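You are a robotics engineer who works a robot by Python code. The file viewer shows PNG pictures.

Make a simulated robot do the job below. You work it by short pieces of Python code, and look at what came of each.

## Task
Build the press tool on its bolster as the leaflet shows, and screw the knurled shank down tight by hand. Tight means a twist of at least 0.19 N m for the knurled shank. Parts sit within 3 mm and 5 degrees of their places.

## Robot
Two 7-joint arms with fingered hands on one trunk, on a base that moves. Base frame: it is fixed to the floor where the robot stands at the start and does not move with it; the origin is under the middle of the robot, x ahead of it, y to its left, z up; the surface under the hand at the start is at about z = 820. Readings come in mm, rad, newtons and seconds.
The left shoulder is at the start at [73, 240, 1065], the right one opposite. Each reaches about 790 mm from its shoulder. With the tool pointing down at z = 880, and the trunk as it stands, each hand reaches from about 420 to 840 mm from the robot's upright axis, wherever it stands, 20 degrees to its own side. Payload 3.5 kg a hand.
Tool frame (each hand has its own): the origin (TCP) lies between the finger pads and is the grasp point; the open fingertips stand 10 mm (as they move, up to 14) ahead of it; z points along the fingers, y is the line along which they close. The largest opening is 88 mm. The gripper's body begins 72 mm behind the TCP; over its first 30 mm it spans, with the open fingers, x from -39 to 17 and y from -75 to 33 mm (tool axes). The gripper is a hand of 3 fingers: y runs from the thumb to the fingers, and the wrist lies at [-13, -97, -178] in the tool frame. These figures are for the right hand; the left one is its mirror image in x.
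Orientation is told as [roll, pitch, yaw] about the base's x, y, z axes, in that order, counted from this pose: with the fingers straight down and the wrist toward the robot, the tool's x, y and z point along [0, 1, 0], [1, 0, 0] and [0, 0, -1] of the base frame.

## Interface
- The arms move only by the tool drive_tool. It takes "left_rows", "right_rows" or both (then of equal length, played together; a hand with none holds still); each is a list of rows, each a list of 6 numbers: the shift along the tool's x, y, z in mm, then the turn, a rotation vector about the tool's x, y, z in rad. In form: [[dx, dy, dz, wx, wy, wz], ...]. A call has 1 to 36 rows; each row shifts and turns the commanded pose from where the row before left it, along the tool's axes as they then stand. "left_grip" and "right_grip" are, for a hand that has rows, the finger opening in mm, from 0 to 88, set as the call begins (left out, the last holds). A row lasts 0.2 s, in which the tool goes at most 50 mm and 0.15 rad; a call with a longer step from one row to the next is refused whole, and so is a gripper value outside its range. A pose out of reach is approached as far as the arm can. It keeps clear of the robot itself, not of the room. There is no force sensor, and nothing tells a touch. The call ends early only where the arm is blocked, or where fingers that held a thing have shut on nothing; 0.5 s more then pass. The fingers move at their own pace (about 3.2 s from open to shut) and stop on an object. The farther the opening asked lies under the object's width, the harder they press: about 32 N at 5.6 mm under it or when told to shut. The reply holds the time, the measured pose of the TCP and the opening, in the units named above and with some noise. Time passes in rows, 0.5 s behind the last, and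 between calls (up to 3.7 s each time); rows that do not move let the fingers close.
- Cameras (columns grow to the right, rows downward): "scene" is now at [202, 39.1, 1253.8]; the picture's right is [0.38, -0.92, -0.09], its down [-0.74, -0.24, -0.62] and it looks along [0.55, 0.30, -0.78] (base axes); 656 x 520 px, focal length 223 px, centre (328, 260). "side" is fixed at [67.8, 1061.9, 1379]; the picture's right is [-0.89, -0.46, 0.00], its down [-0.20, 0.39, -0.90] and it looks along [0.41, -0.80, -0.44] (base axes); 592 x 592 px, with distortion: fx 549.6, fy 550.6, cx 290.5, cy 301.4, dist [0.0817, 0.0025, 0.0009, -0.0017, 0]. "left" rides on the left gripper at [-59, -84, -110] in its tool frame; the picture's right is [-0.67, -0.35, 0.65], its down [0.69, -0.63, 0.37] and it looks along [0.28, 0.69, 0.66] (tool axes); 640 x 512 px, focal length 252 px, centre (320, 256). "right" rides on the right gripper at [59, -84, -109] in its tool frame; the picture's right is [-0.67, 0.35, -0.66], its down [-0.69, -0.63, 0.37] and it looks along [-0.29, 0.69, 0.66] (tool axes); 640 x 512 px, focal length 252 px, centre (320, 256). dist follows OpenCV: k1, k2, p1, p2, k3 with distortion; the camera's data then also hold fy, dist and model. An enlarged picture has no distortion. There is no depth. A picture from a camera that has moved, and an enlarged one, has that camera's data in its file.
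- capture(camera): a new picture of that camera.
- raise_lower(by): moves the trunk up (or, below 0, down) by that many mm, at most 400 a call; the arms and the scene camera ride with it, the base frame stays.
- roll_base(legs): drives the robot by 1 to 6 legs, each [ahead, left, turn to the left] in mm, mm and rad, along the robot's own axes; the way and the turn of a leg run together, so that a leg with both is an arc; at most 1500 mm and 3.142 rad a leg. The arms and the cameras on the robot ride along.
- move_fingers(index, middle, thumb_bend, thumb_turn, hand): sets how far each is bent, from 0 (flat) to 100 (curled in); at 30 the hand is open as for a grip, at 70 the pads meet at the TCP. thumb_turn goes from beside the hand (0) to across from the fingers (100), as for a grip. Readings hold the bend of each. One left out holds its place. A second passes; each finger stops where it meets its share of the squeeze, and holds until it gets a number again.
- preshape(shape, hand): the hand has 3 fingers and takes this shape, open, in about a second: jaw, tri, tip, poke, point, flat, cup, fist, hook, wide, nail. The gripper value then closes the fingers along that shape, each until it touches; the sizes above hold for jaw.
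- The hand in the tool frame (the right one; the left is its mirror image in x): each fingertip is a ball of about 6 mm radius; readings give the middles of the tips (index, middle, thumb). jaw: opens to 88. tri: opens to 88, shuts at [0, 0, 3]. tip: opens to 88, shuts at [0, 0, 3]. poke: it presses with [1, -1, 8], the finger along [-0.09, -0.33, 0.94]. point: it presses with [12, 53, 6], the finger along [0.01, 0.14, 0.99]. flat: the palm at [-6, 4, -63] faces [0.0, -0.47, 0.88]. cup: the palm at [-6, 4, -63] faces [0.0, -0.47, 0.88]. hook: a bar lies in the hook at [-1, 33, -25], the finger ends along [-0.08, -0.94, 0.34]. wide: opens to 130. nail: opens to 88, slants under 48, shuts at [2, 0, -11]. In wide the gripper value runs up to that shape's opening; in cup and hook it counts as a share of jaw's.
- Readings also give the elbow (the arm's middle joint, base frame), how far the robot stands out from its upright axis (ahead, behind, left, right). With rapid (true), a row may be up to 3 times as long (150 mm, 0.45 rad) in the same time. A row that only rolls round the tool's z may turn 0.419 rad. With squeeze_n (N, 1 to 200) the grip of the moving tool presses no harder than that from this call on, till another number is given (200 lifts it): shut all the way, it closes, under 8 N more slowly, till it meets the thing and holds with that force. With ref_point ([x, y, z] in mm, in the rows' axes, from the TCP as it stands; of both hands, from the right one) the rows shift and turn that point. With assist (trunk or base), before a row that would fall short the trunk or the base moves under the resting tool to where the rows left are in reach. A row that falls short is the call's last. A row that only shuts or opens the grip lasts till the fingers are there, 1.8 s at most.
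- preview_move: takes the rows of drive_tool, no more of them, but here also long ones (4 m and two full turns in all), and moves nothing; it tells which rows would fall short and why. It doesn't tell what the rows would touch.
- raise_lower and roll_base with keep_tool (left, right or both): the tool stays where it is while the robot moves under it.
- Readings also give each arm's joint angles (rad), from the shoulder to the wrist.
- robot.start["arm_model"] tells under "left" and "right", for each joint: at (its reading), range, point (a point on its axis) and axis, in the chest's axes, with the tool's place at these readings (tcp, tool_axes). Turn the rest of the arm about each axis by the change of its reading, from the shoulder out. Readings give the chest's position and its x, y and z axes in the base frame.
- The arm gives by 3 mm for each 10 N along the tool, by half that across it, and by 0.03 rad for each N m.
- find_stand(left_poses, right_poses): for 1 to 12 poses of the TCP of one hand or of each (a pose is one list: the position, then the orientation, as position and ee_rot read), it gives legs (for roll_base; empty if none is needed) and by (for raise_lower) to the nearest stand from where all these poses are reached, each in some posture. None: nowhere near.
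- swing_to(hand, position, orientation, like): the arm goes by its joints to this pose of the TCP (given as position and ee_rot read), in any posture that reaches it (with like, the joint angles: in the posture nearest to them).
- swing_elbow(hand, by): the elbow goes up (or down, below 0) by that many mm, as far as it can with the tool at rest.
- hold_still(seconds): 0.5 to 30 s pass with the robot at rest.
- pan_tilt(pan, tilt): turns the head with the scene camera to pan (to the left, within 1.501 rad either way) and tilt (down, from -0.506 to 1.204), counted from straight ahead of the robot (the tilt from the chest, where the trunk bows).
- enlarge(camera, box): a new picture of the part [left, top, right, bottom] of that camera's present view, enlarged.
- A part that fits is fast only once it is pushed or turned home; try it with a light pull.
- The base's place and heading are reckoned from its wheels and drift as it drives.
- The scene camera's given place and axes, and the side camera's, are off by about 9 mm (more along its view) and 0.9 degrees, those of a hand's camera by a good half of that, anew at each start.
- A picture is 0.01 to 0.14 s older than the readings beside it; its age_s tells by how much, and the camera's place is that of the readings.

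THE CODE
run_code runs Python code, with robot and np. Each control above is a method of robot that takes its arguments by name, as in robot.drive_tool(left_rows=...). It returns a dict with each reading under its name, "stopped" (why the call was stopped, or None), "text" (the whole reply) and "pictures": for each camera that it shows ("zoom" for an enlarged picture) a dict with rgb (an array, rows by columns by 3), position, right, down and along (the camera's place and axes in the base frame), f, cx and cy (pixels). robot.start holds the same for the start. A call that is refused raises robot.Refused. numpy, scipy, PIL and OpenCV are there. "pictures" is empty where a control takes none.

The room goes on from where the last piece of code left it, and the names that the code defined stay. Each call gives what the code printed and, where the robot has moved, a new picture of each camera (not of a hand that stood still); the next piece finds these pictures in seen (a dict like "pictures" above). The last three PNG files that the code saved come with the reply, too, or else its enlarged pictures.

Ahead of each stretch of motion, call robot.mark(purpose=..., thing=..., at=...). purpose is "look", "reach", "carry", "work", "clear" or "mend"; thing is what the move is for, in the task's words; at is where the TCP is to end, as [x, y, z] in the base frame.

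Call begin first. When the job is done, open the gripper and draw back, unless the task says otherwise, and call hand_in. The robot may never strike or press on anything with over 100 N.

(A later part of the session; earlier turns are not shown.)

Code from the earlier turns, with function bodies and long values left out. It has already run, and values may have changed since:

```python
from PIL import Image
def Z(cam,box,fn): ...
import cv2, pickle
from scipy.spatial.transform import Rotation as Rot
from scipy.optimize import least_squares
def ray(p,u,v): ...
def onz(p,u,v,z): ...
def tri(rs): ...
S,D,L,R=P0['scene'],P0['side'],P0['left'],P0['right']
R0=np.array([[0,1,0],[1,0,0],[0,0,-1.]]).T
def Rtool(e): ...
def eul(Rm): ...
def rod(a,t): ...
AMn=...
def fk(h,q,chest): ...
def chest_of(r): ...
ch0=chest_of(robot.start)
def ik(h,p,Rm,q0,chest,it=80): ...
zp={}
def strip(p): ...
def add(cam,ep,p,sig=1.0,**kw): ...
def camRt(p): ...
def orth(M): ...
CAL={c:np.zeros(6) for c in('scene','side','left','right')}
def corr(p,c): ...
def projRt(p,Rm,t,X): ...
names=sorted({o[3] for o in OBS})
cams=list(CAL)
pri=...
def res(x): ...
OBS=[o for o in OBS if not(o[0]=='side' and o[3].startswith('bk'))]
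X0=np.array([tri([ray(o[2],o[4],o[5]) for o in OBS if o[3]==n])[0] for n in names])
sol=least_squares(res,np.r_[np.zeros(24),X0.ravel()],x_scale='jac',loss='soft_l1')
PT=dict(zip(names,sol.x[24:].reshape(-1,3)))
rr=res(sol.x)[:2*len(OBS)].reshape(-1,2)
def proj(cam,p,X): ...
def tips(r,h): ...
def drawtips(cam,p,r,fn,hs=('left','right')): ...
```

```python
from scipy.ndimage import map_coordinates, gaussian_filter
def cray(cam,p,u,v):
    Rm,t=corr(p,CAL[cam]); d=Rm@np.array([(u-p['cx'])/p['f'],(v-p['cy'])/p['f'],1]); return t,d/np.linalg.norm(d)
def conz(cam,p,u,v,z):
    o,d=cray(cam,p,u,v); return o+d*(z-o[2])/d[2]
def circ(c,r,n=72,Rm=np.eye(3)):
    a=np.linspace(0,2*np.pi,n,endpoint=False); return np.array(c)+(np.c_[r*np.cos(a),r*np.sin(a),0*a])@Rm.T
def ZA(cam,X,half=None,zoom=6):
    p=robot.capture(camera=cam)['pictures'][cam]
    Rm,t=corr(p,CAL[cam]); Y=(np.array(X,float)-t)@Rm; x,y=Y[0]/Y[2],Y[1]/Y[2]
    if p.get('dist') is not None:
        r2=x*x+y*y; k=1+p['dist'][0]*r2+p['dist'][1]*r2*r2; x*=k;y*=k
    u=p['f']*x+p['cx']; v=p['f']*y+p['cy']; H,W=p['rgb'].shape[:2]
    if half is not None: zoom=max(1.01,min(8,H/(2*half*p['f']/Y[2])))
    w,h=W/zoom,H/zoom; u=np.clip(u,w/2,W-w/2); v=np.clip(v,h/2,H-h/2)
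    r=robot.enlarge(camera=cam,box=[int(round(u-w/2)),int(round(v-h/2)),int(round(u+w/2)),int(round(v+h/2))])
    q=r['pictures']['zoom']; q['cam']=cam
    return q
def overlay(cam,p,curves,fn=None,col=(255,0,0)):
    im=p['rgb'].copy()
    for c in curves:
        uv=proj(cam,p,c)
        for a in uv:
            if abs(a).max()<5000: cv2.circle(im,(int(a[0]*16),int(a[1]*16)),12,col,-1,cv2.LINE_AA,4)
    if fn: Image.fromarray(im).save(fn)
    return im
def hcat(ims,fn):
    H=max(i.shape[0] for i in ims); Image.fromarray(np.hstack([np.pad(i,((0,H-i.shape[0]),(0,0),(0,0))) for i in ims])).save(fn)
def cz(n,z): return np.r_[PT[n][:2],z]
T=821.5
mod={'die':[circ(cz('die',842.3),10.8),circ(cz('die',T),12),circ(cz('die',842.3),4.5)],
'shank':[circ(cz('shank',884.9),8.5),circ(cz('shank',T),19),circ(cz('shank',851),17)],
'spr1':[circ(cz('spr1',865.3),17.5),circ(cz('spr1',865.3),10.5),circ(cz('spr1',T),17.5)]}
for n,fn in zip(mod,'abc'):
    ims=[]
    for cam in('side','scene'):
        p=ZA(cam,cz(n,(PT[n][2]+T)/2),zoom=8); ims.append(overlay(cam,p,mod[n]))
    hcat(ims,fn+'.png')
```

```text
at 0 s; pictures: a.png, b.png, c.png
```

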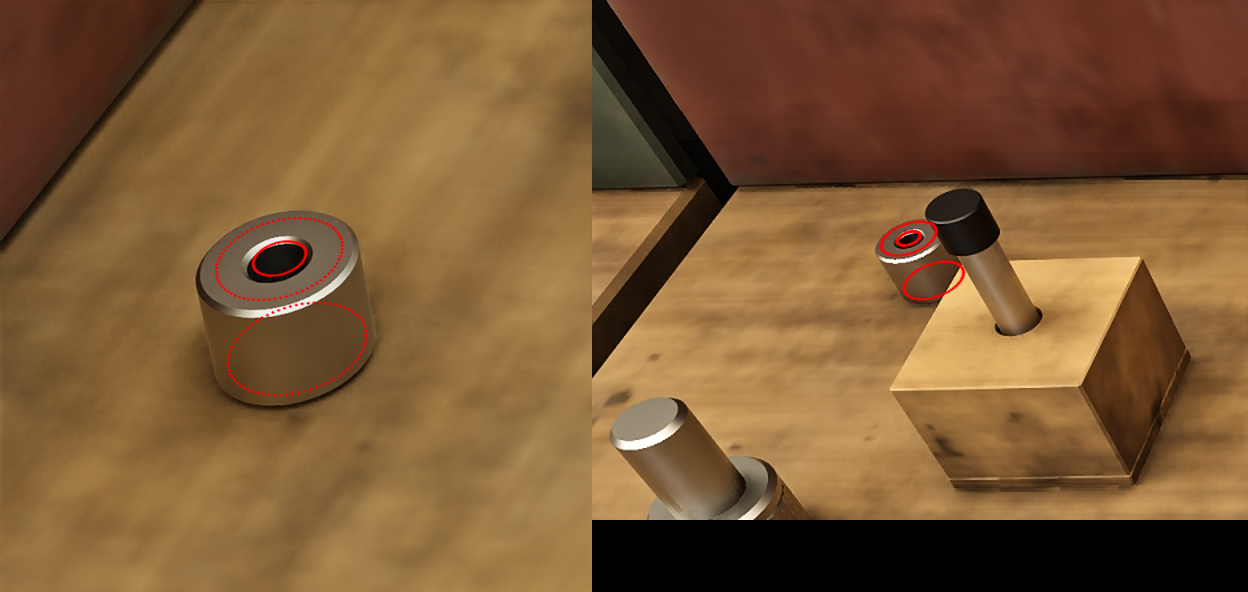

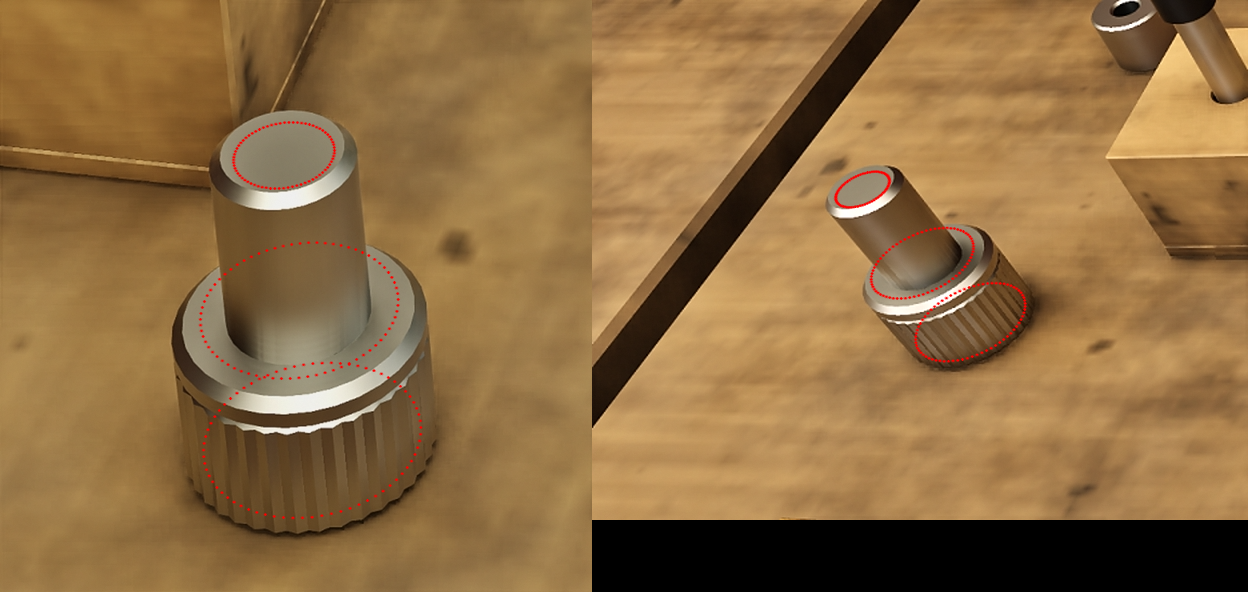

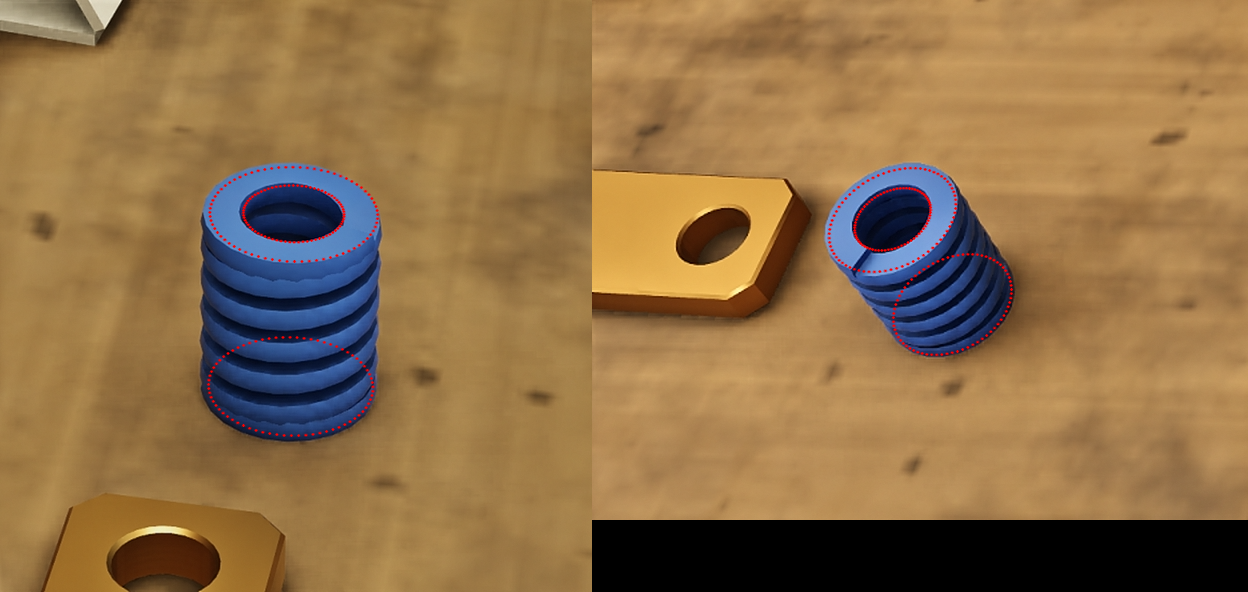

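```python
mod={'ring':[circ(cz('ring',859.3),13),circ(cz('ring',859.3),26),circ(cz('ring',846),26),circ(cz('ring',846),12.5),circ(cz('pL',960),6.5),circ(cz('pL',957),9.5),circ(cz('pR',960),5),circ(cz('pR',957),8),circ(cz('pL',870),13.5),circ(cz('pR',870),13.5),circ(cz('pL',846),13.5)],
'punch':[circ(cz('punch',916.5),7.5),circ(cz('punch',904.5),7.5),circ(cz('punch',867.7),6.5)],
'boss':[circ(cz('boss',847.2),6),circ(cz('boss',847.2),13),circ(cz('boss',837.2),14.5),circ(cz('bL',837.2),10.5),circ(cz('bS',837.2),9)]}
for n,fn,zc,zm in zip(mod,'abc',(900,895,840),(5,8,6)):
    ims=[]
    for cam in('side','scene'):
        p=ZA(cam,cz(n,zc),zoom=zm); ims.append(overlay(cam,p,[c[::2] for c in mod[n]]))
    hcat(ims,fn+'.png')
for nm,cam,p,z,pts in(('gold','left',zp['l2'],832.2,[(272,156),(288,156),(347,207),(351,226),(143,494),(127,492)]),('black','left',zp['l3'],837.2,[(469,173),(489,166),(603,191),(614,206),(461,485),(441,489),(338,439),(333,424)])):
    a,b=(PT['gL'],PT['gS']) if nm=='gold' else (PT['bL'],PT['bS']); c=(a+b)/2; e=(a-b)[:2]/np.linalg.norm((a-b)[:2]); print(nm,np.degrees(np.arctan2(e[1],e[0])))
    for u,v in pts:
        d=(conz(cam,p,u,v,z)-c)[:2]; print(round(d@e,1),round(d@[-e[1],e[0]],1))
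e=(PT['pL']-PT['pR']); print(np.degrees(np.arctan2(e[1],e[0])))
```

```text
gold -75.01405459601541
76.4 21.0
81.2 15.6
81.0 -15.8
75.9 -21.4
-75.1 -21.1
-80.7 -15.6
black 112.72089170546259
-74.9 -25.5
-81.1 -19.9
-81.4 20.0
-75.3 25.4
75.1 25.5
81.1 20.5
82.0 -20.2
76.1 -24.8
106.76118303790832
at 0 s; pictures: a.png, b.png, c.png
```

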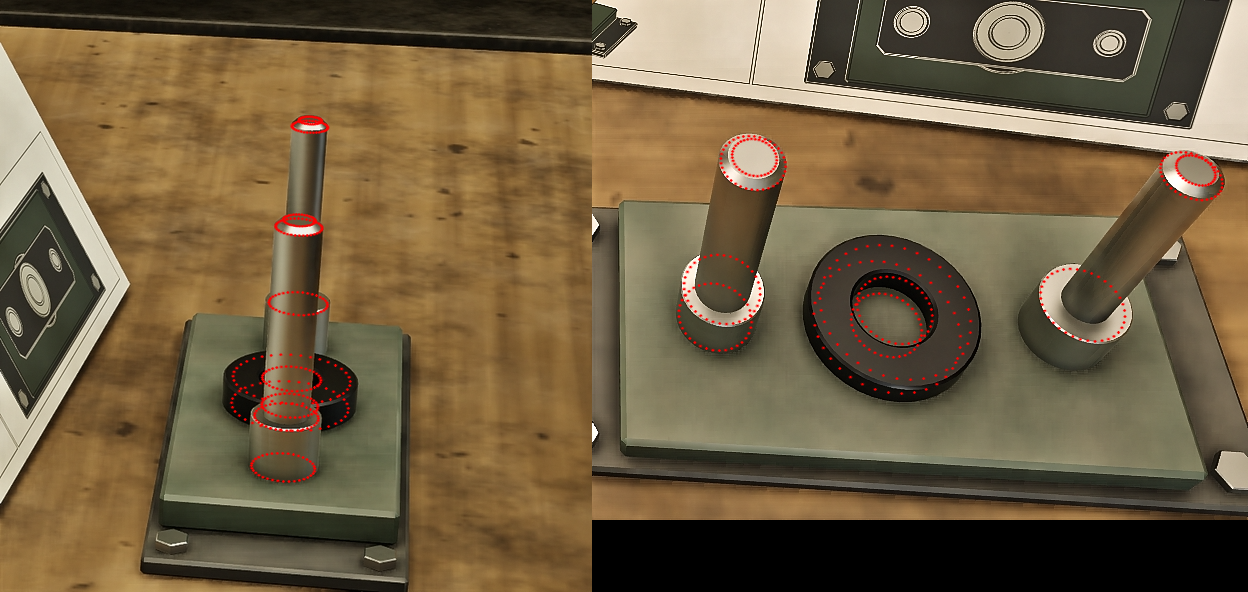

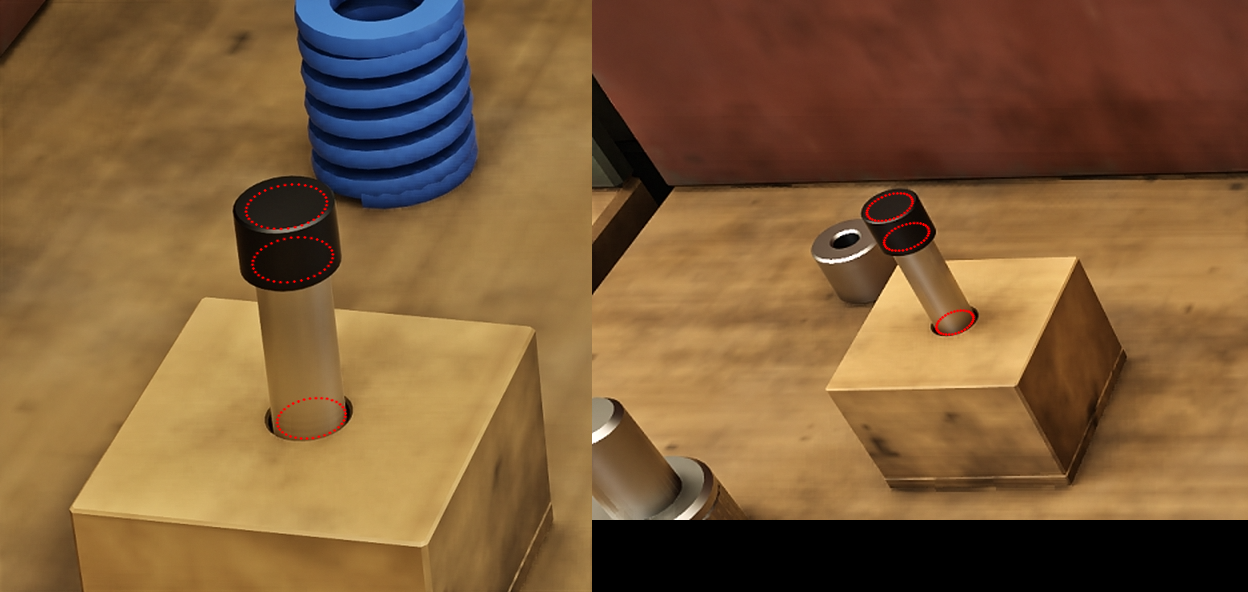

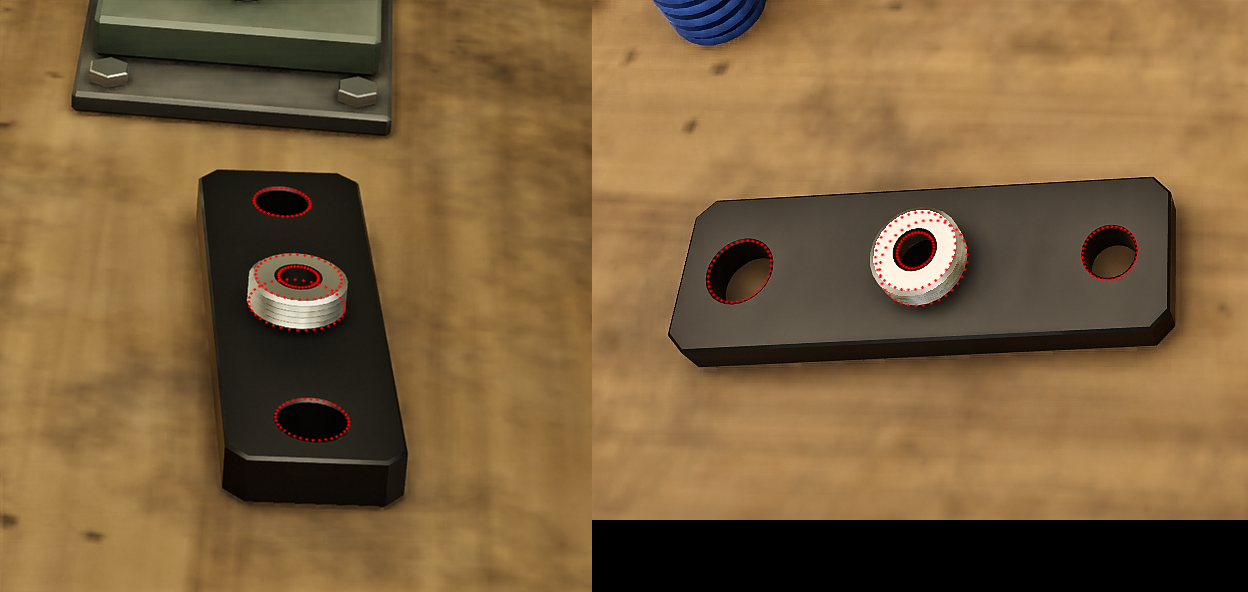

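```python
p=Z('scene',[100,380,556,520],'a.png')
for uv in((272,442),(240,495),(415,462),(458,497),(470,518)):
    print([conz('scene',S,*uv,z).round() for z in(0,300,600)])
Z('side',[400,200,592,592],'b.png')
print([conz('scene',S,*uv,821).round() for uv in((100,408),(300,445),(600,480),(250,194),(188,196),(30,394),(612,186))])
print(tri([cray('scene',S,101,62),ray(D,0,215)]))
```

```text
[array([ 52., 361.,   0.]), array([ 88., 283., 300.]), array([124., 206., 600.])]
[array([-140.,  397.,    0.]), array([-58., 311., 300.]), array([ 24., 225., 600.])]
[array([ 219., -226.,    0.]), array([ 215., -162.,  300.]), array([211., -99., 600.])]
[array([ 179., -388.,    0.]), array([ 185., -286.,  300.]), array([ 190., -184.,  600.])]
[array([ 139., -429.,    0.]), array([ 154., -317.,  300.]), array([ 169., -205.,  600.])]
[array([ 76., 458., 821.]), array([163., 107., 821.]), array([ 278., -273.,  821.]), array([690., 559., 821.]), array([620., 776., 821.]), array([ 40., 611., 821.]), array([1005., -472.,  821.])]
(array([ 587.629,  699.082, 1194.966]), [9.8, 9.8])
at 0 s; pictures: a.png, b.png
```

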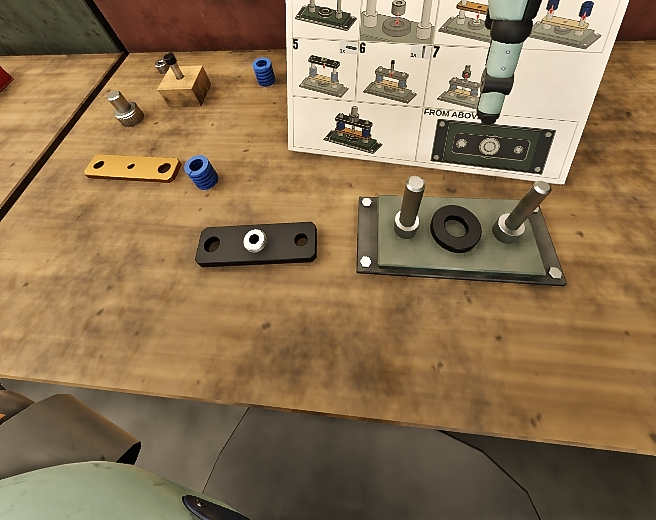

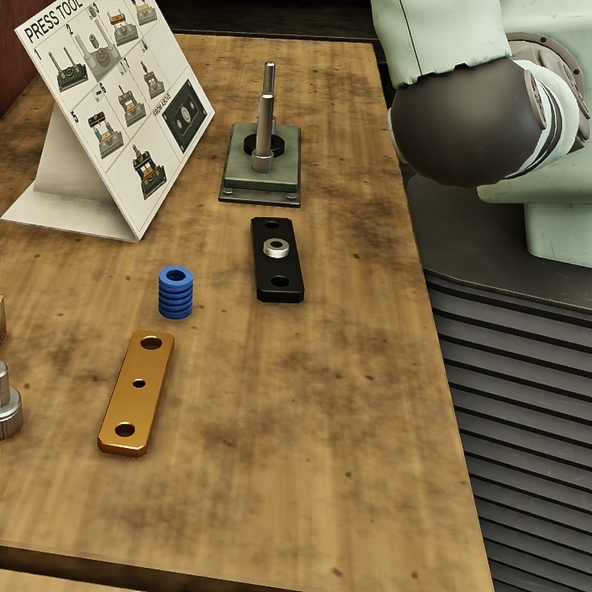

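```python
p=Z('side',[400,200,592,592],'t.png'); import os; os.remove('t.png')
for uv in((425,270),(590,311)):
    o,d=cray('side',p,*uv); print([(o+d*(y-o[1])/d[1]).round() for y in(190,210,230)])
def RY(deg,tilt=0,side=0): return Rot.from_euler('z',deg,degrees=True).as_matrix()@Rot.from_euler('xy',[side,tilt],degrees=True).as_matrix()@R0
def rows_from(p,Rm,poses):
    rows=[]
    for p1,R1 in poses:
        rows.append([float(a) for a in np.r_[Rm.T@(np.array(p1)-p),Rot.from_matrix(Rm.T@R1).as_rotvec()]]); p,Rm=np.array(p1,float),R1
    return rows
st=robot.start
def pose(r,h): return np.array(r[h+'_position'],float),Rtool(r[h+'_ee_rot'])
def prev(wps,stand=(0,0,0),rt=(330,-330,1108),verbose=True):
    Rz=Rot.from_euler('z',stand[2],degrees=True).as_matrix()
    ps=[(Rz.T@(np.array(w[:3],float)-[stand[0],stand[1],0]),Rz.T@RY(*w[3:])) for w in wps]
    lr=[[0]*6]+rows_from(*pose(st,'left'),ps)
    rr=rows_from(*pose(st,'right'),[(rt,RY(0))])+[[0]*6]*len(ps)
    r=robot.preview_move(left_rows=lr,right_rows=rr); return r
r=prev([[409,-18,1020,17],[409,-18,865,17]]); print(r['text']); print({k:v for k,v in r.items() if k not in('text','pictures')})
for yaw in(0,20,40,60):
    print(yaw,prev([[596,635,950,yaw],[596,635,840,yaw]])['text'])
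```

```text
[array([143., 190., 839.]), array([141., 210., 852.]), array([139., 230., 864.])]
[array([-28., 190., 838.]), array([-25., 210., 850.]), array([-23., 230., 863.])]
left hand would fall short: row 2, 3 (row 2: joint 2 at its end (1 is at the shoulder); short by 150.0 mm and 0.105 rad; another posture of the arm reaches the last pose; with assist the robot looks for a place from which the rows are in reach)
left fingertips at the last pose, as now bent (base frame): [[455.0, -10.0, 866.0], [452.0, 3.0, 865.0], [359.0, -35.0, 867.0]]
right fingertips at the last pose, as now bent (base frame): [[378.0, -326.0, 1107.0], [379.0, -340.0, 1106.0], [279.0, -331.0, 1108.0]]
{'stopped': None, 'left hand would fall short': 'row 2, 3 (row 2: joint 2 at its end (1 is at the shoulder); short by 150.0 mm and 0.105 rad; another posture of the arm reaches the last pose; with assist the robot looks for a place from which the rows are in reach)', 'left fingertips at the last pose, as now bent (base frame)': [[455.0, -10.0, 866.0], [452.0, 3.0, 865.0], [359.0, -35.0, 867.0]], 'right fingertips at the last pose, as now bent (base frame)': [[378.0, -326.0, 1107.0], [379.0, -340.0, 1106.0], [279.0, -331.0, 1108.0]]}
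0 left hand would fall short: row 2, 3 (row 2: joint 1, 5 at its end (1 is at the shoulder); short by 35.0 mm and 0.0 rad; another posture of the arm reaches the last pose; with assist the robot looks for a place from which the rows are in reach)
left fingertips at the last pose, as now bent (base frame): [[643.0, 628.0, 840.0], [644.0, 642.0, 839.0], [544.0, 633.0, 841.0]]
right fingertips at the last pose, as now bent (base frame): [[378.0, -326.0, 1107.0], [379.0, -340.0, 1106.0], [279.0, -331.0, 1108.0]]
20 left hand would fall short: row 3 (row 3: joint 1, 5 at its end (1 is at the shoulder); short by 86.0 mm and 0.0 rad; another posture of the arm reaches the last pose; with assist the robot looks for a place from which the rows are in reach)
left fingertips at the last pose, as now bent (base frame): [[642.0, 645.0, 840.0], [638.0, 659.0, 839.0], [547.0, 616.0, 841.0]]
right fingertips at the last pose, as now bent (base frame): [[378.0, -326.0, 1107.0], [379.0, -340.0, 1106.0], [279.0, -331.0, 1108.0]]
40 left hand would fall short: row 3 (row 3: joint 1, 2 at its end (1 is at the shoulder); short by 24.0 mm and 0.0 rad; another posture of the arm reaches the last pose; with assist the robot looks for a place from which the rows are in reach)
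left fingertips at the last pose, as now bent (base frame): [[635.0, 661.0, 840.0], [626.0, 672.0, 839.0], [556.0, 601.0, 841.0]]
right fingertips at the last pose, as now bent (base frame): [[378.0, -326.0, 1107.0], [379.0, -340.0, 1106.0], [279.0, -331.0, 1108.0]]
60 left hand would fall short: row 3 (row 3: joint 1, 2 at its end (1 is at the shoulder); short by 50.0 mm and 0.0 rad; another posture of the arm reaches the last pose; with assist the robot looks for a place from which the rows are in reach)
left fingertips at the last pose, as now bent (base frame): [[623.0, 673.0, 840.0], [611.0, 681.0, 839.0], [569.0, 590.0, 841.0]]
right fingertips at the last pose, as now bent (base frame): [[378.0, -326.0, 1107.0], [379.0, -340.0, 1106.0], [279.0, -331.0, 1108.0]]
at 0 s; pictures: scene, side, 060_zoom.png
```

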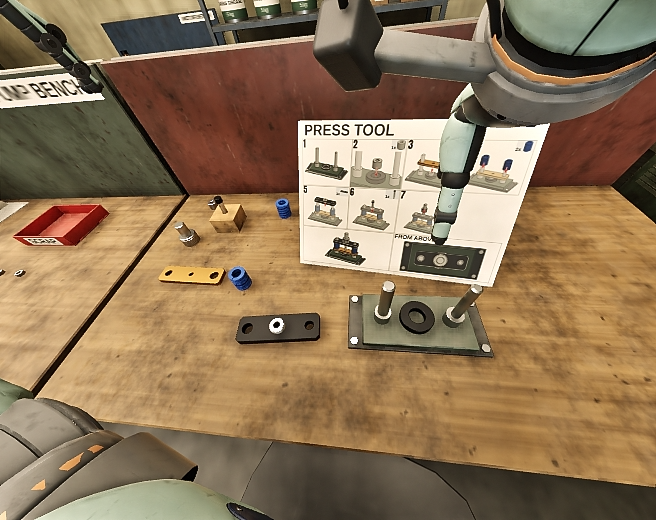

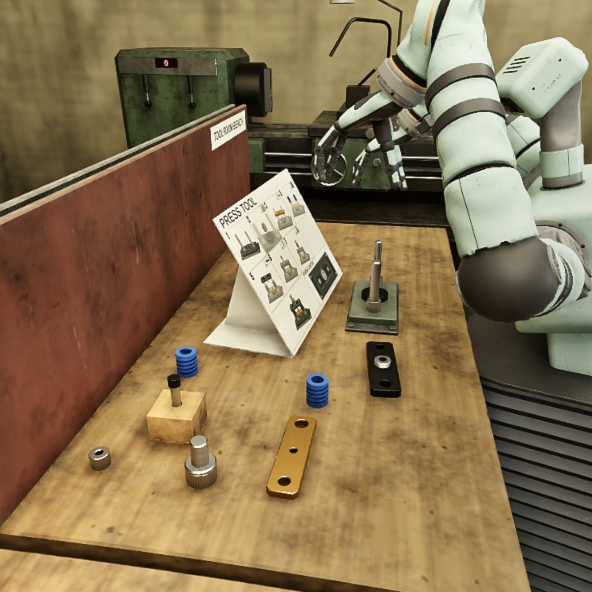

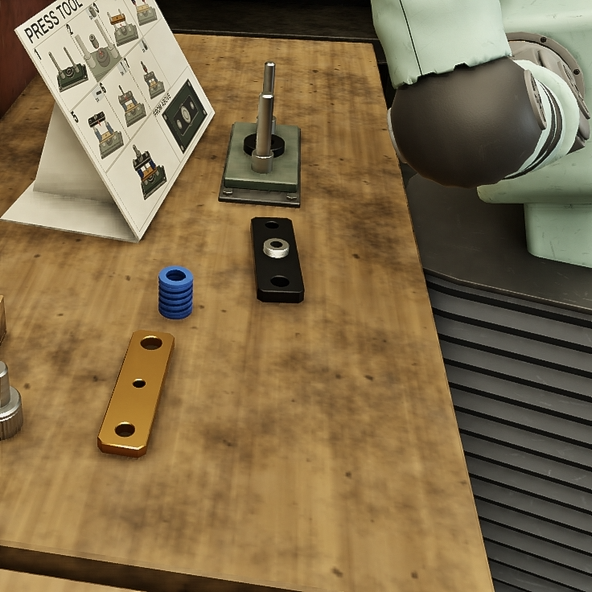

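```python
rng=np.random.default_rng(0)
for h in('left','right'):
    # make the model's tcp agree with the reading
    p,Rm,_,_=fk(h,st[h+'_joint angles'],ch0); AMn[h]['tcp']=AMn[h]['tcp']+ch0[1].T@(np.array(st[h+'_position'])-p)
def chest_at(s):
    Rz=Rot.from_euler('z',s[2],degrees=True).as_matrix(); return Rz@ch0[0]+[s[0],s[1],0],Rz@ch0[1]
def margin(h,q):
    m=AMn[h]['rng']; return np.minimum(q-m[:,0],m[:,1]-q)
def allsol(h,w,chest,n=60):
    out=[]; m=AMn[h]['rng']
    for i in range(n):
        q,ok=ik(h,np.array(w[:3],float),RY(*w[3:]),rng.uniform(m[:,0],m[:,1]),chest,50)
        if ok: out.append(q)
    return out
keys=dict(die=[596,635,840,40],ring=[409,-18,865,17],ringHi=[409,-18,1000,17],ringm30=[409,-18,865,-30],black=[309,225,832,23],gold0=[353,500,830,15],gold180=[353,500,830,195],bol180=[409,-18,980,197],spr2=[629,387,860,15])
import time; t0=time.time()
for k,w in keys.items():
    ss=allsol('left',w,ch0)
    print(k,len(ss))
    for sg in(1,-1):
        s2=sorted([q for q in ss if q[5]*sg>0],key=lambda q:-margin('left',q).min())
        for q in s2[:3]: print('  ',q.round(2),round(margin('left',q).min(),2),fk('left',q,ch0)[2][3].round())
print(time.time()-t0)
Z('side',[450,280,592,422],'a.png');
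```

```text
die 33
   [1.61 0.5  1.87 1.06 1.77 1.17 2.16] 0.7 [ 392.  317. 1036.]
   [1.14 0.55 1.08 1.06 2.31 1.59 2.43] 0.55 [340. 364. 935.]
   [1.13 0.56 1.06 1.06 2.33 1.6  2.44] 0.54 [338. 365. 934.]
   [ 1.33  1.5  -1.41  1.06  1.65 -0.88  1.  ] 1.03 [ 243.  503. 1094.]
   [ 1.01  0.64  0.84  1.05  0.36 -1.64  0.42] 1.02 [316. 391. 923.]
   [ 0.93  0.73  0.66  1.05  0.55 -1.65  0.55] 1.01 [296. 415. 922.]
ring 18
   [ 2.23  0.44 -1.78  2.11 -2.4   1.74 -1.21] 0.41 [ 380.  192. 1203.]
   [ 2.04  0.47 -1.62  2.11 -2.63  2.02 -1.42] 0.24 [ 398.  214. 1154.]
   [ 1.92  0.47 -1.52  2.11 -2.8   2.2  -1.58] 0.06 [ 404.  223. 1120.]
   [ 2.31  0.42 -1.85  2.11  1.8  -1.63  2.97] 0.03 [ 370.  182. 1222.]
   [ 2.29  0.43 -1.83  2.11  1.81 -1.65  2.98] 0.02 [ 372.  184. 1218.]
   [ 2.28  0.43 -1.82  2.11  1.81 -1.67  2.98] 0.02 [ 374.  186. 1215.]
ringHi 14
   [ 2.32  0.63 -1.46  2.07 -2.3   2.04 -1.63] 0.45 [ 360.  237. 1248.]
   [ 2.22  0.61 -1.36  2.07 -2.45  2.21 -1.73] 0.41 [ 374.  239. 1223.]
   [ 2.79  0.56 -1.94  2.06 -1.75  1.37 -1.37] 0.17 [ 270.  198. 1342.]
   [ 2.62  0.62 -1.76  2.07  2.16 -1.61  2.67] 0.33 [ 308.  218. 1312.]
   [ 2.53  0.63 -1.67  2.07  2.16 -1.73  2.73] 0.27 [ 325.  226. 1295.]
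   [ 2.35  0.63 -1.5   2.07  2.2  -1.99  2.85] 0.15 [ 355.  236. 1256.]
ringm30 19
   [ 2.52  0.55 -2.18  2.28 -2.58  0.82 -1.17] 0.23 [ 337.  210. 1279.]
   [ 0.89  0.17 -0.64  2.26  2.33  2.66  2.64] 0.2 [292. 234. 835.]
   [ 0.61 -0.3  -0.44  2.25  1.76  2.74  1.94] 0.11 [194. 122. 804.]
   [ 1.45  0.66 -1.15  2.29  1.39 -1.9   1.92] 0.23 [ 386.  321. 1008.]
   [ 1.84  0.76 -1.52  2.29  1.31 -1.51  2.02] 0.22 [ 394.  312. 1118.]
   [ 0.6  -0.31 -0.44  2.25  0.96 -2.73  1.15] 0.09 [191. 118. 805.]
black 0
gold0 45
   [1.67 0.25 2.03 2.28 1.62 2.22 0.45] 0.23 [ 402.  240. 1026.]
   [-0.94  1.38  0.82  2.21 -2.36  0.9  -2.62] 0.21 [ -21.  527. 1091.]
   [-0.73  1.25  0.75  2.22 -2.4   1.08 -2.79] 0.21 [ -31.  523. 1044.]
   [-0.59  1.14  0.72  2.23  1.37 -1.24  0.89] 0.28 [ -34.  516. 1002.]
   [-0.17  0.74  0.77  2.25  1.47 -1.83  0.8 ] 0.26 [  4. 459. 868.]
   [ 1.74  0.29  2.08  2.28 -0.04 -2.12 -1.24] 0.24 [ 405.  244. 1050.]
gold180 43
   [ 1.26  1.71 -1.4   1.58 -1.89  2.19 -0.41] 0.67 [ 189.  522. 1121.]
   [ 1.65  0.22  1.88  1.58  0.37  2.2  -2.05] 0.62 [ 402.  234. 1022.]
   [ 1.64  0.22  1.86  1.58  0.37  2.21 -2.07] 0.62 [ 401.  233. 1020.]
   [ 1.71  0.24  1.94  1.58 -1.33 -2.11  2.61] 0.39 [ 404.  234. 1039.]
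   [ 1.55  0.2   1.75  1.58 -1.01 -2.38  2.71] 0.29 [395. 235. 993.]
   [ 1.53  0.19  1.72  1.58 -0.95 -2.43  2.74] 0.26 [393. 236. 986.]
bol180 17
   [ 1.97  0.63 -1.36  1.48 -1.31  1.92  0.94] 0.94 [ 397.  265. 1154.]
   [ 2.04  0.65 -1.46  1.48 -1.21  1.86  0.92] 0.93 [ 392.  263. 1171.]
   [ 2.1   0.65 -1.54  1.48 -1.13  1.82  0.89] 0.87 [ 388.  260. 1186.]
   [ 2.61  0.43 -2.35  1.47 -2.49 -1.65 -1.78] 0.21 [ 321.  175. 1292.]
   [ 2.65  0.38 -2.44  1.46 -2.39 -1.67 -1.84] 0.13 [ 312.  160. 1297.]
   [ 2.43  0.57 -2.05  1.47 -2.79 -1.65 -1.53] 0.07 [ 352.  220. 1261.]
spr2 37
   [ 1.57  1.43 -1.5   1.62 -2.27  1.03 -2.36] 0.59 [ 274.  482. 1117.]
   [1.   0.21 0.61 1.6  2.31 2.08 2.27] 0.55 [323. 269. 867.]
   [ 1.25  1.37 -1.04  1.61 -2.42  1.23 -2.53] 0.44 [ 268.  489. 1070.]
   [ 0.83  0.77  0.01  1.59  1.12 -1.9   1.05] 0.92 [279. 417. 904.]
   [ 0.86  1.01 -0.25  1.59  1.25 -1.7   1.16] 0.92 [269. 459. 952.]
   [ 0.93  1.16 -0.47  1.6   1.31 -1.54  1.22] 0.92 [266. 478. 991.]
3.920146942138672
at 0 s; pictures: a.png
```

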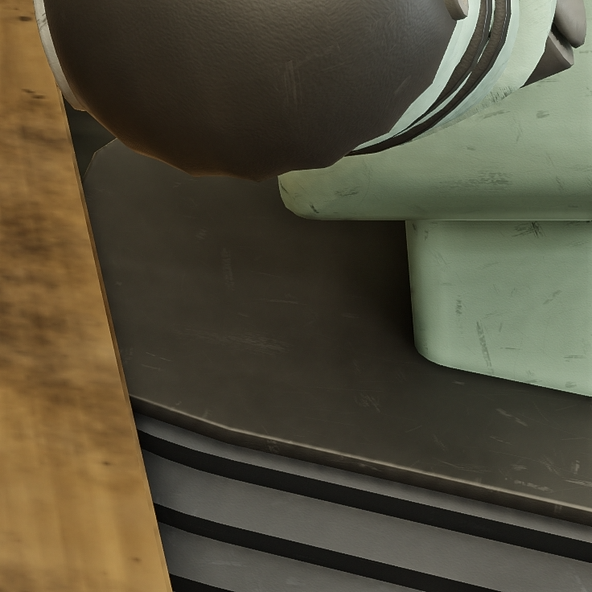

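```python
p=Z('side',[450,280,592,422],'t.png'); os.remove('t.png')
for a,b in(((415,462),(95,150)),((458,497),(95,150)),((458,497),(113,140)),((240,495),(590,512)),((262,460),(230,428))):
    print(tri([cray('scene',S,*a),cray('side',p,*b)]))
def ikE(h,p,Rm,q0,chest,ez,it=60):
    # IK with elbow height as 7th constraint, joints unwrapped
    q=np.array(q0,float)
    for k in range(it):
        pp,RR,pts,axs=fk(h,q,chest)
        e=np.r_[(p-pp)/300,Rot.from_matrix(Rm@RR.T).as_rotvec(),(ez-pts[3][2])/300]
        if np.linalg.norm(e)<1e-3: return q,True
        Je=np.r_[np.cross(axs[:3],pts[3]-pts[:3])[:,2]/300,np.zeros(4)]
        J=np.vstack([np.cross(axs,pp-pts).T/300,axs.T,Je])
        dq=np.linalg.solve(J.T@J+1e-4*np.eye(7),J.T@e); dq*=min(1,0.4/max(1e-9,abs(dq).max())); q=q+dq
    return q,False
wrap=lambda a:(a+np.pi)%(2*np.pi)-np.pi
def fam(h,pos,yaw,ez,sg,chest):
    for t in range(8):
        q0=np.r_[1.7,0.9,-1.4,1.7,rng.uniform(-3,3),sg*1.5,rng.uniform(-3,3)]
        q,ok=ikE(h,np.array(pos,float),RY(yaw),q0,chest,ez,40); q=wrap(q)
        if ok and q[5]*sg>0 and q[3]>0 and q[2]<0.3: return q
def table(pos,yaws,ezs,chest=ch0):
    for ez in ezs:
        print(' elbow z',ez)
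        for y in yaws:
            s='  %5d'%y
            for sg in(1,-1):
                q=fam('left',pos,y,ez,sg,chest)
                s+=' | '+(' '.join('%5.2f'%a for a in q)+' m%5.2f'%margin('left',q).min() if q is not None else ' '*48)
            print(s)
print('bolster');table([409,-18,940],range(-163,198,30),(1080,1170,1260))
print('gold');table([353,500,830],(-165,-75,15,105),(1000,1100,1200))
print('black');table([309,225,832],(-157,-67,113),(1000,1100,1200))
print('die');table([596,635,840],(0,30,60),(1000,1100,1180))
```

```text
), [1.6, 1.6])
(array([ 202.827, -112.888,  803.165]), [9.3, 9.3])
(array([ 198.615, -110.934,  811.431]), [4.8, 4.8])
(array([ 22.943, 166.195, 808.697]), [56.0, 56.0])
(array([115.974, 153.624, 813.205]), [9.5, 9.5])
bolster
 elbow z 1080
   -163 |  1.73  0.56 -1.12  1.50 -1.64  2.06  0.98 m 0.80 |  1.73  0.56 -1.12  1.50  2.89 -2.06 -0.77 m-0.03
   -133 |  1.67  0.73 -1.10  1.72 -1.50  1.61  1.66 m 0.79 |  1.67  0.73 -1.10  1.72  2.60 -1.61 -0.52 m 0.26
   -103 |  1.63  0.85 -1.07  1.96 -1.65  1.30  2.39 m 0.55 |  1.63  0.85 -1.07  1.96  2.21 -1.30 -0.02 m 0.55
    -73 |  1.61  0.89 -1.05  2.17 -2.08  1.30 -3.11 m-0.11 |  1.61  0.89 -1.05  2.17  1.78 -1.30  0.75 m 0.35
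    -43 |  1.65  0.80 -1.06  2.28 -2.54  1.67 -2.55 m 0.23 |  1.65  0.80 -1.06  2.28  1.61 -1.67  1.60 m 0.23
    -13 |  1.71  0.62 -1.09  2.25 -2.94  2.26 -2.31 m-0.08 |  1.71  0.62 -1.09  2.25  1.83 -2.26  2.46 m 0.26
     17 |                                                  |                                                 
     47 |                                                  |                                                 
     77 |                                                  |                                                 
    107 |                                                  |                                                 
    137 |                                                  |                                                 
    167 |  1.77  0.40 -1.12  1.35 -2.07  2.61  0.19 m 0.25 |  1.77  0.40 -1.12  1.35 -3.07 -2.61 -0.81 m-0.21
    197 |  1.73  0.56 -1.12  1.50 -1.64  2.06  0.98 m 0.80 |  1.73  0.56 -1.12  1.50  2.89 -2.06 -0.77 m-0.03
 elbow z 1170
   -163 |  2.05  0.63 -1.60  1.51 -1.11  1.71  0.90 m 0.91 |  2.05  0.63 -1.60  1.51  3.07 -1.71 -1.20 m-0.21
   -133 |  2.01  0.81 -1.56  1.73 -1.03  1.28  1.54 m 0.79 |  2.01  0.81 -1.56  1.73  2.83 -1.28 -0.88 m 0.04
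   -103 |  1.98  0.94 -1.52  1.97 -1.24  0.93  2.34 m 0.55 |  1.98  0.94 -1.52  1.97  2.39 -0.93 -0.31 m 0.48
    -73 |  1.97  0.99 -1.47  2.17 -1.84  0.90 -2.95 m 0.05 |  1.97  0.99 -1.47  2.17  1.77 -0.90  0.67 m 0.34
    -43 |  1.98  0.90 -1.42  2.29 -2.33  1.29 -2.26 m 0.23 |  1.98  0.90 -1.42  2.29  1.53 -1.29  1.60 m 0.23
    -13 |  2.01  0.72 -1.39  2.26 -2.57  1.82 -1.91 m 0.25 |  2.01  0.72 -1.39  2.26  1.72 -1.82  2.37 m 0.25
     17 |  2.06  0.54 -1.39  2.11 -2.66  2.26 -1.69 m 0.21 |  2.06  0.54 -1.39  2.11  2.12 -2.26  3.08 m-0.08
     47 |  2.09  0.41 -1.42  1.89 -2.64  2.57 -1.50 m 0.22 |  2.09  0.42 -1.42  1.89  2.57 -2.57 -2.57 m 0.29
     77 |  2.12  0.34 -1.46  1.65 -2.49  2.70 -1.25 m 0.16 |  2.12  0.34 -1.46  1.65  2.95 -2.70 -2.08 m-0.09
    107 |  2.13  0.32 -1.53  1.44 -2.17  2.65 -0.84 m 0.22 |  2.13  0.32 -1.53  1.44 -3.11 -2.65 -1.78 m-0.25
    137 |  2.13  0.36 -1.59  1.34 -1.76  2.44 -0.31 m 0.43 |  2.12  0.36 -1.59  1.34 -3.03 -2.44 -1.58 m-0.17
    167 |  2.10  0.47 -1.61  1.36 -1.38  2.11  0.29 m 0.75 |  2.10  0.47 -1.61  1.36 -3.07 -2.11 -1.40 m-0.20
    197 |  2.05  0.63 -1.60  1.51 -1.11  1.71  0.90 m 0.91 |  2.05  0.63 -1.60  1.51  3.07 -1.71 -1.20 m-0.21
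 elbow z 1260
   -163 |  2.46  0.49 -2.21  1.50 -0.47  1.53  0.52 m 0.36 |  2.46  0.49 -2.20  1.50 -2.72 -1.53 -1.72 m 0.14
   -133 |  2.41  0.70 -2.11  1.72 -0.40  1.09  1.15 m 0.46 |  2.41  0.70 -2.11  1.72 -2.95 -1.09 -1.40 m-0.09
   -103 |  2.39  0.87 -2.03  1.96 -0.56  0.63  1.94 m 0.53 |  2.39  0.87 -2.03  1.96  2.90 -0.63 -0.88 m-0.04
    -73 |  2.38  0.94 -1.95  2.17 -1.54  0.46 -2.87 m 0.13 |  2.38  0.94 -1.95  2.17  1.84 -0.46  0.51 m 0.34
    -43 |  2.37  0.88 -1.84  2.28 -2.19  0.88 -1.96 m 0.23 |  2.37  0.88 -1.84  2.28  1.41 -0.88  1.65 m 0.23
    -13 |  2.38  0.73 -1.75  2.26 -2.29  1.37 -1.59 m 0.25 |  2.38  0.73 -1.75  2.26  1.63 -1.37  2.33 m 0.25
     17 |  2.41  0.55 -1.71  2.11 -2.19  1.72 -1.34 m 0.40 |  2.41  0.55 -1.71  2.11  2.01 -1.72  2.86 m 0.14
     47 |  2.45  0.41 -1.76  1.89 -1.97  1.91 -1.12 m 0.52 |  2.45  0.41 -1.76  1.89  2.39 -1.91 -3.03 m-0.03
     77 |  2.50  0.30 -1.88  1.64 -1.67  1.98 -0.91 m 0.47 |  2.50  0.30 -1.88  1.64  2.77 -1.98 -2.75 m 0.09
    107 |  2.55  0.21 -2.07  1.44 -1.29  1.99 -0.72 m 0.41 |  2.55  0.21 -2.07  1.44 -3.12 -1.99 -2.55 m-0.26
    137 |  2.59  0.16 -2.30  1.32 -0.87  1.97 -0.51 m 0.27 |  2.59  0.16 -2.30  1.32 -2.73 -1.97 -2.36 m 0.14
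    167 |  2.54  0.27 -2.33  1.35 -0.61  1.85 -0.08 m 0.24 |  2.54  0.27 -2.32  1.35 -2.59 -1.85 -2.05 m 0.24
    197 |  2.46  0.49 -2.21  1.50 -0.47  1.53  0.52 m 0.36 |  2.46  0.49 -2.20  1.50 -2.72 -1.53 -1.72 m 0.14
gold
 elbow z 1000
   -165 |                                                  |                                                 
    -75 |                                                  |                                                 
     15 |                                                  |                                                 
    105 |  0.13  1.37  0.06  2.15  2.49  3.11 -2.40 m-0.25 |  0.13  1.37  0.06  2.15  2.44 -3.12 -2.45 m-0.26
 elbow z 1100
   -165 |  0.93  1.68 -0.98  1.57 -2.03  2.33 -0.46 m 0.54 |  0.93  1.68 -0.98  1.57  2.83 -2.33 -1.89 m 0.03
    -75 |                                                  |                                                 
     15 |                                                  |                                                 
    105 |  0.22  1.73 -0.25  2.15 -2.77  2.22 -1.44 m 0.09 |  0.22  1.73 -0.25  2.15  1.94 -2.22 -3.01 m-0.01
 elbow z 1200
   -165 | -0.81  2.48  0.16  1.44 -1.05  1.69 -0.52 m 0.09 |  2.30  1.48 -2.83  1.55  2.89 -1.71 -2.49 m-0.26
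    -75 | -0.11  2.15 -0.52  1.62 -0.37  1.21  0.62 m 0.42 | -0.11  2.14 -0.52  1.62 -2.85 -1.21 -1.85 m 0.02
     15 |  1.25  2.29 -1.72  2.29 -2.47  0.44 -2.04 m 0.23 |  1.26  2.29 -1.72  2.29  0.89 -0.43  1.32 m 0.23
    105 | -0.45  2.17  0.18  2.10 -2.25  1.62 -1.01 m 0.40 |  2.62  1.70 -2.95  2.15  1.73 -1.66 -3.14 m-0.38
black
 elbow z 1000
   -157 |  0.89  1.25 -0.70  2.21 -1.84  2.07  0.84 m 0.30 |  0.89  1.25 -0.70  2.21  2.70 -2.07 -0.90 m 0.16
    -67 | -0.04  1.36  0.11  2.57 -1.98  1.19  2.54 m-0.05 | -0.04  1.36  0.11  2.57  1.81 -1.19  0.05 m-0.05
    113 |                                                  |                                                 
 elbow z 1100
   -157 |  1.44  1.44 -1.40  2.23 -1.48  1.62  0.88 m 0.28 |  1.44  1.44 -1.40  2.23  2.63 -1.62 -1.30 m 0.24
    -67 | -0.12  1.72  0.05  2.56 -1.78  0.75  2.69 m-0.05 | -0.12  1.72  0.05  2.56  1.75 -0.75 -0.06 m-0.05
    113 |  1.69  1.04 -1.59  2.40 -2.25  2.31 -0.29 m 0.11 |  1.69  1.05 -1.59  2.40  2.59 -2.31 -1.73 m 0.11
 elbow z 1200
   -157 |  2.18  1.32 -2.31  2.22 -1.09  1.21  0.74 m 0.26 |  2.18  1.32 -2.31  2.22  2.72 -1.21 -1.73 m 0.14
    -67 | -0.16  2.12 -0.05  2.56 -1.51  0.27  2.77 m-0.05 | -0.16  2.12 -0.05  2.56  1.77 -0.27 -0.24 m-0.05
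    113 |  2.15  0.93 -2.10  2.40 -1.83  1.71 -0.05 m 0.12 |  2.15  0.93 -2.10  2.40  2.36 -1.71 -2.14 m 0.12
die
 elbow z 1000
      0 |  0.90  1.17 -0.07  0.70 -2.24  1.35  2.20 m 0.62 |  0.90  1.17 -0.07  0.70  1.66 -1.35 -0.18 m 0.67
     30 |  0.79  1.25 -0.23  1.01 -2.48  1.25  3.12 m-0.12 |  0.79  1.25 -0.24  1.01  1.35 -1.25  0.68 m 0.97
     60 |  0.91  1.20 -0.35  1.01 -2.91  1.53 -2.64 m-0.05 |  0.91  1.20 -0.35  1.01  1.13 -1.53  1.40 m 0.98
 elbow z 1100
      0 |  1.54  1.43 -1.94  0.72 -0.61  0.83  2.11 m 0.62 |  1.54  1.43 -1.94  0.72  2.96 -0.83 -0.60 m-0.10
     30 |  1.38  1.52 -1.52  1.03 -1.69  0.76 -2.88 m 0.13 |  1.38  1.52 -1.52  1.03  1.84 -0.76  0.66 m 1.00
     60 |  1.48  1.43 -1.59  1.03 -2.15  1.09 -2.22 m 0.71 |  1.48  1.43 -1.59  1.03  1.58 -1.09  1.51 m 0.97
 elbow z 1180
      0 |                                                  |                                                 
     30 |                                                  |                                                 
     60 |                                                  |
at 0 s; pictures: 068_zoom.png
```

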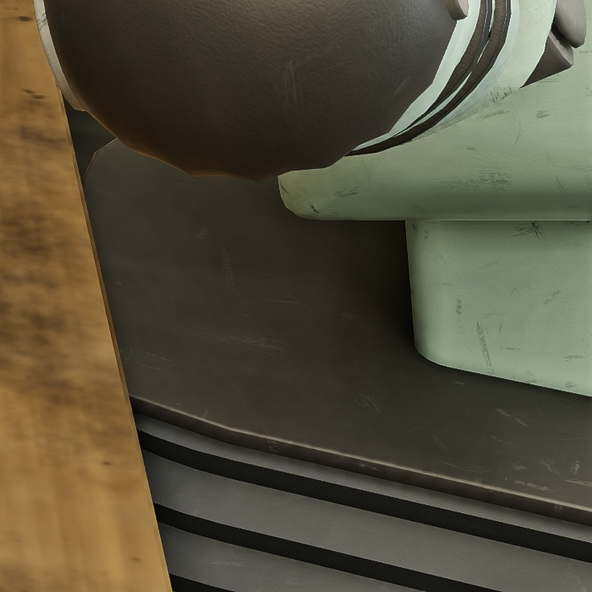

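```python
qL=np.array(st['left_joint angles']); pS=np.array(st['left_position'])
ea=np.array([np.cos(np.radians(16.8)),np.sin(np.radians(16.8)),0]); eb=np.array([-ea[1],ea[0],0])
def swingdev(q0,q1):
    ps=np.array([fk('left',q0+(q1-q0)*s,ch0)[0] for s in np.linspace(0,1,31)])
    d=ps[-1]-ps[0]; t=np.clip((ps-ps[0])@d/(d@d),0,1); dev=np.linalg.norm(ps-ps[0]-t[:,None]*d,axis=1)
    return round(dev.max()),round(ps[:,2].min()-min(ps[0,2],ps[-1,2])),round((ps@ea).max()),round(np.linalg.norm(np.diff(ps,axis=0),axis=1).sum())
for pos in([560,600,980],[500,560,1020],[450,500,1100]):
    for yaw in(30,60,90,120):
        for ez in(1050,1120,1180):
            s='%s %4d %d'%(pos,yaw,ez)
            for sg in(1,-1):
                q=fam('left',pos,yaw,ez,sg,ch0)
                if q is not None and margin('left',q).min()>0: s+=' | %s %.2f %s'%(q.round(1),margin('left',q).min(),swingdev(qL,q))
                else: s+=' | -'
            print(s)
```

```text
[560, 600, 980]   30 1050 | - | [ 0.8  1.4 -0.   1.3  1.6 -1.7  1. ] 1.13 (51, 0, 709, 420)
[560, 600, 980]   30 1120 | [ 1.   1.7 -0.6  1.3 -2.1  1.3 -3. ] 0.03 (328, 0, 737, 973) | [ 1.   1.7 -0.6  1.3  1.8 -1.3  0.9] 0.87 (39, 0, 709, 413)
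[560, 600, 980]   30 1180 | [ 2.2  1.8 -2.1  1.3 -1.8  1.1 -2.9] 0.15 (309, 0, 762, 938) | [ 2.2  1.8 -2.1  1.3  1.9 -1.1  0.9] 0.49 (87, 0, 709, 452)
[560, 600, 980]   60 1050 | - | [ 0.9  1.4 -0.2  1.3  1.5 -2.   1.6] 0.83 (61, 0, 710, 430)
[560, 600, 980]   60 1120 | [ 1.3  1.6 -0.9  1.3 -2.5  1.7 -2.5] 0.31 (323, 0, 740, 1005) | [ 1.3  1.6 -0.9  1.3  1.6 -1.7  1.7] 0.95 (25, 0, 709, 409)
[560, 600, 980]   60 1180 | [ 2.1  1.7 -1.9  1.4 -2.2  1.4 -2.3] 0.63 (305, 0, 757, 991) | [ 2.1  1.7 -1.9  1.4  1.7 -1.4  1.6] 0.63 (75, -2, 710, 448)
[560, 600, 980]   90 1050 | [ 1.2  1.2 -0.3  1.1  2.7  2.5 -2.8] 0.19 (335, 0, 755, 1058) | [ 1.2  1.2 -0.3  1.1  1.5 -2.5  2.3] 0.37 (87, -3, 709, 466)
[560, 600, 980]   90 1120 | [ 1.5  1.5 -1.1  1.1 -2.9  2.1 -2.3] 0.00 (325, -7, 762, 1035) | [ 1.5  1.5 -1.1  1.1  1.7 -2.1  2.3] 0.73 (27, -6, 710, 425)
[560, 600, 980]   90 1180 | [ 2.   1.5 -1.9  1.1 -2.3  1.8 -2.1] 0.52 (291, -22, 782, 1039) | [ 2.   1.5 -1.9  1.1  1.9 -1.8  2.2] 0.63 (95, -32, 710, 485)
[560, 600, 980]  120 1050 | - | -
[560, 600, 980]  120 1120 | - | [ 1.7  1.2 -1.2  0.7  1.9 -2.5  2.7] 0.26 (67, -51, 710, 506)
[560, 600, 980]  120 1180 | [ 2.1  1.1 -2.4  0.7 -1.9  1.9 -1.9] 0.12 (267, -110, 860, 1125) | [ 2.1  1.1 -2.4  0.7  2.5 -1.9  2.5] 0.13 (213, -140, 710, 676)
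[500, 560, 1020]   30 1050 | - | -
[500, 560, 1020]   30 1120 | - | -
[500, 560, 1020]   30 1180 | [ 1.2  2.  -0.9  1.7 -2.   1.3 -2.8] 0.21 (310, 0, 666, 933) | [ 1.2  2.  -0.9  1.7  1.9 -1.3  1.1] 0.57 (72, 0, 641, 361)
[500, 560, 1020]   60 1050 | - | [ 0.7  1.4  0.1  1.6  1.8 -2.4  2. ] 0.44 (48, 0, 640, 342)
[500, 560, 1020]   60 1120 | [ 0.8  1.7 -0.2  1.7 -2.7  2.  -2.6] 0.18 (309, 0, 659, 999) | [ 0.8  1.7 -0.2  1.7  1.8 -2.   1.9] 0.84 (21, 0, 641, 326)
[500, 560, 1020]   60 1180 | [ 2.3  1.9 -1.9  1.7 -2.4  1.7 -2.4] 0.45 (313, 0, 670, 984) | [ 2.3  1.9 -1.9  1.7  1.8 -1.7  1.8] 0.63 (57, 0, 641, 348)
[500, 560, 1020]   90 1050 | - | -
[500, 560, 1020]   90 1120 | - | [ 1.3  1.6 -0.7  1.5  2.1 -2.6  2.7] 0.28 (18, 0, 641, 326)
[500, 560, 1020]   90 1180 | [ 2.   1.7 -1.7  1.5 -2.7  2.2 -2.2] 0.21 (310, -6, 679, 1011) | [ 2.   1.7 -1.7  1.5  2.  -2.2  2.5] 0.50 (47, -1, 641, 347)
[500, 560, 1020]  120 1050 | - | -
[500, 560, 1020]  120 1120 | - | -
[500, 560, 1020]  120 1180 | - | -
[450, 500, 1100]   30 1050 | - | -
[450, 500, 1100]   30 1120 | - | -
[450, 500, 1100]   30 1180 | [ 1.8  2.1 -1.1  1.9 -2.1  1.7 -2.9] 0.13 (315, 0, 595, 963) | [ 1.8  2.1 -1.1  1.9  2.1 -1.7  1.3] 0.50 (53, 0, 575, 246)
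[450, 500, 1100]   60 1050 | - | -
[450, 500, 1100]   60 1120 | - | [ 0.9  1.7  0.   1.8  2.4 -2.8  2.5] 0.05 (16, 0, 575, 216)
[450, 500, 1100]   60 1180 | [ 1.8  1.9 -1.1  1.9 -2.6  2.3 -2.6] 0.25 (309, 0, 590, 997) | [ 1.8  1.9 -1.1  1.9  2.2 -2.3  2.2] 0.61 (32, 0, 575, 225)
[450, 500, 1100]   90 1050 | - | -
[450, 500, 1100]   90 1120 | - | -
[450, 500, 1100]   90 1180 | - | -
[450, 500, 1100]  120 1050 | - | -
[450, 500, 1100]  120 1120 | - | -
[450, 500, 1100]  120 1180 | - | -
at 0 s; pictures: none, as the robot has not moved
```

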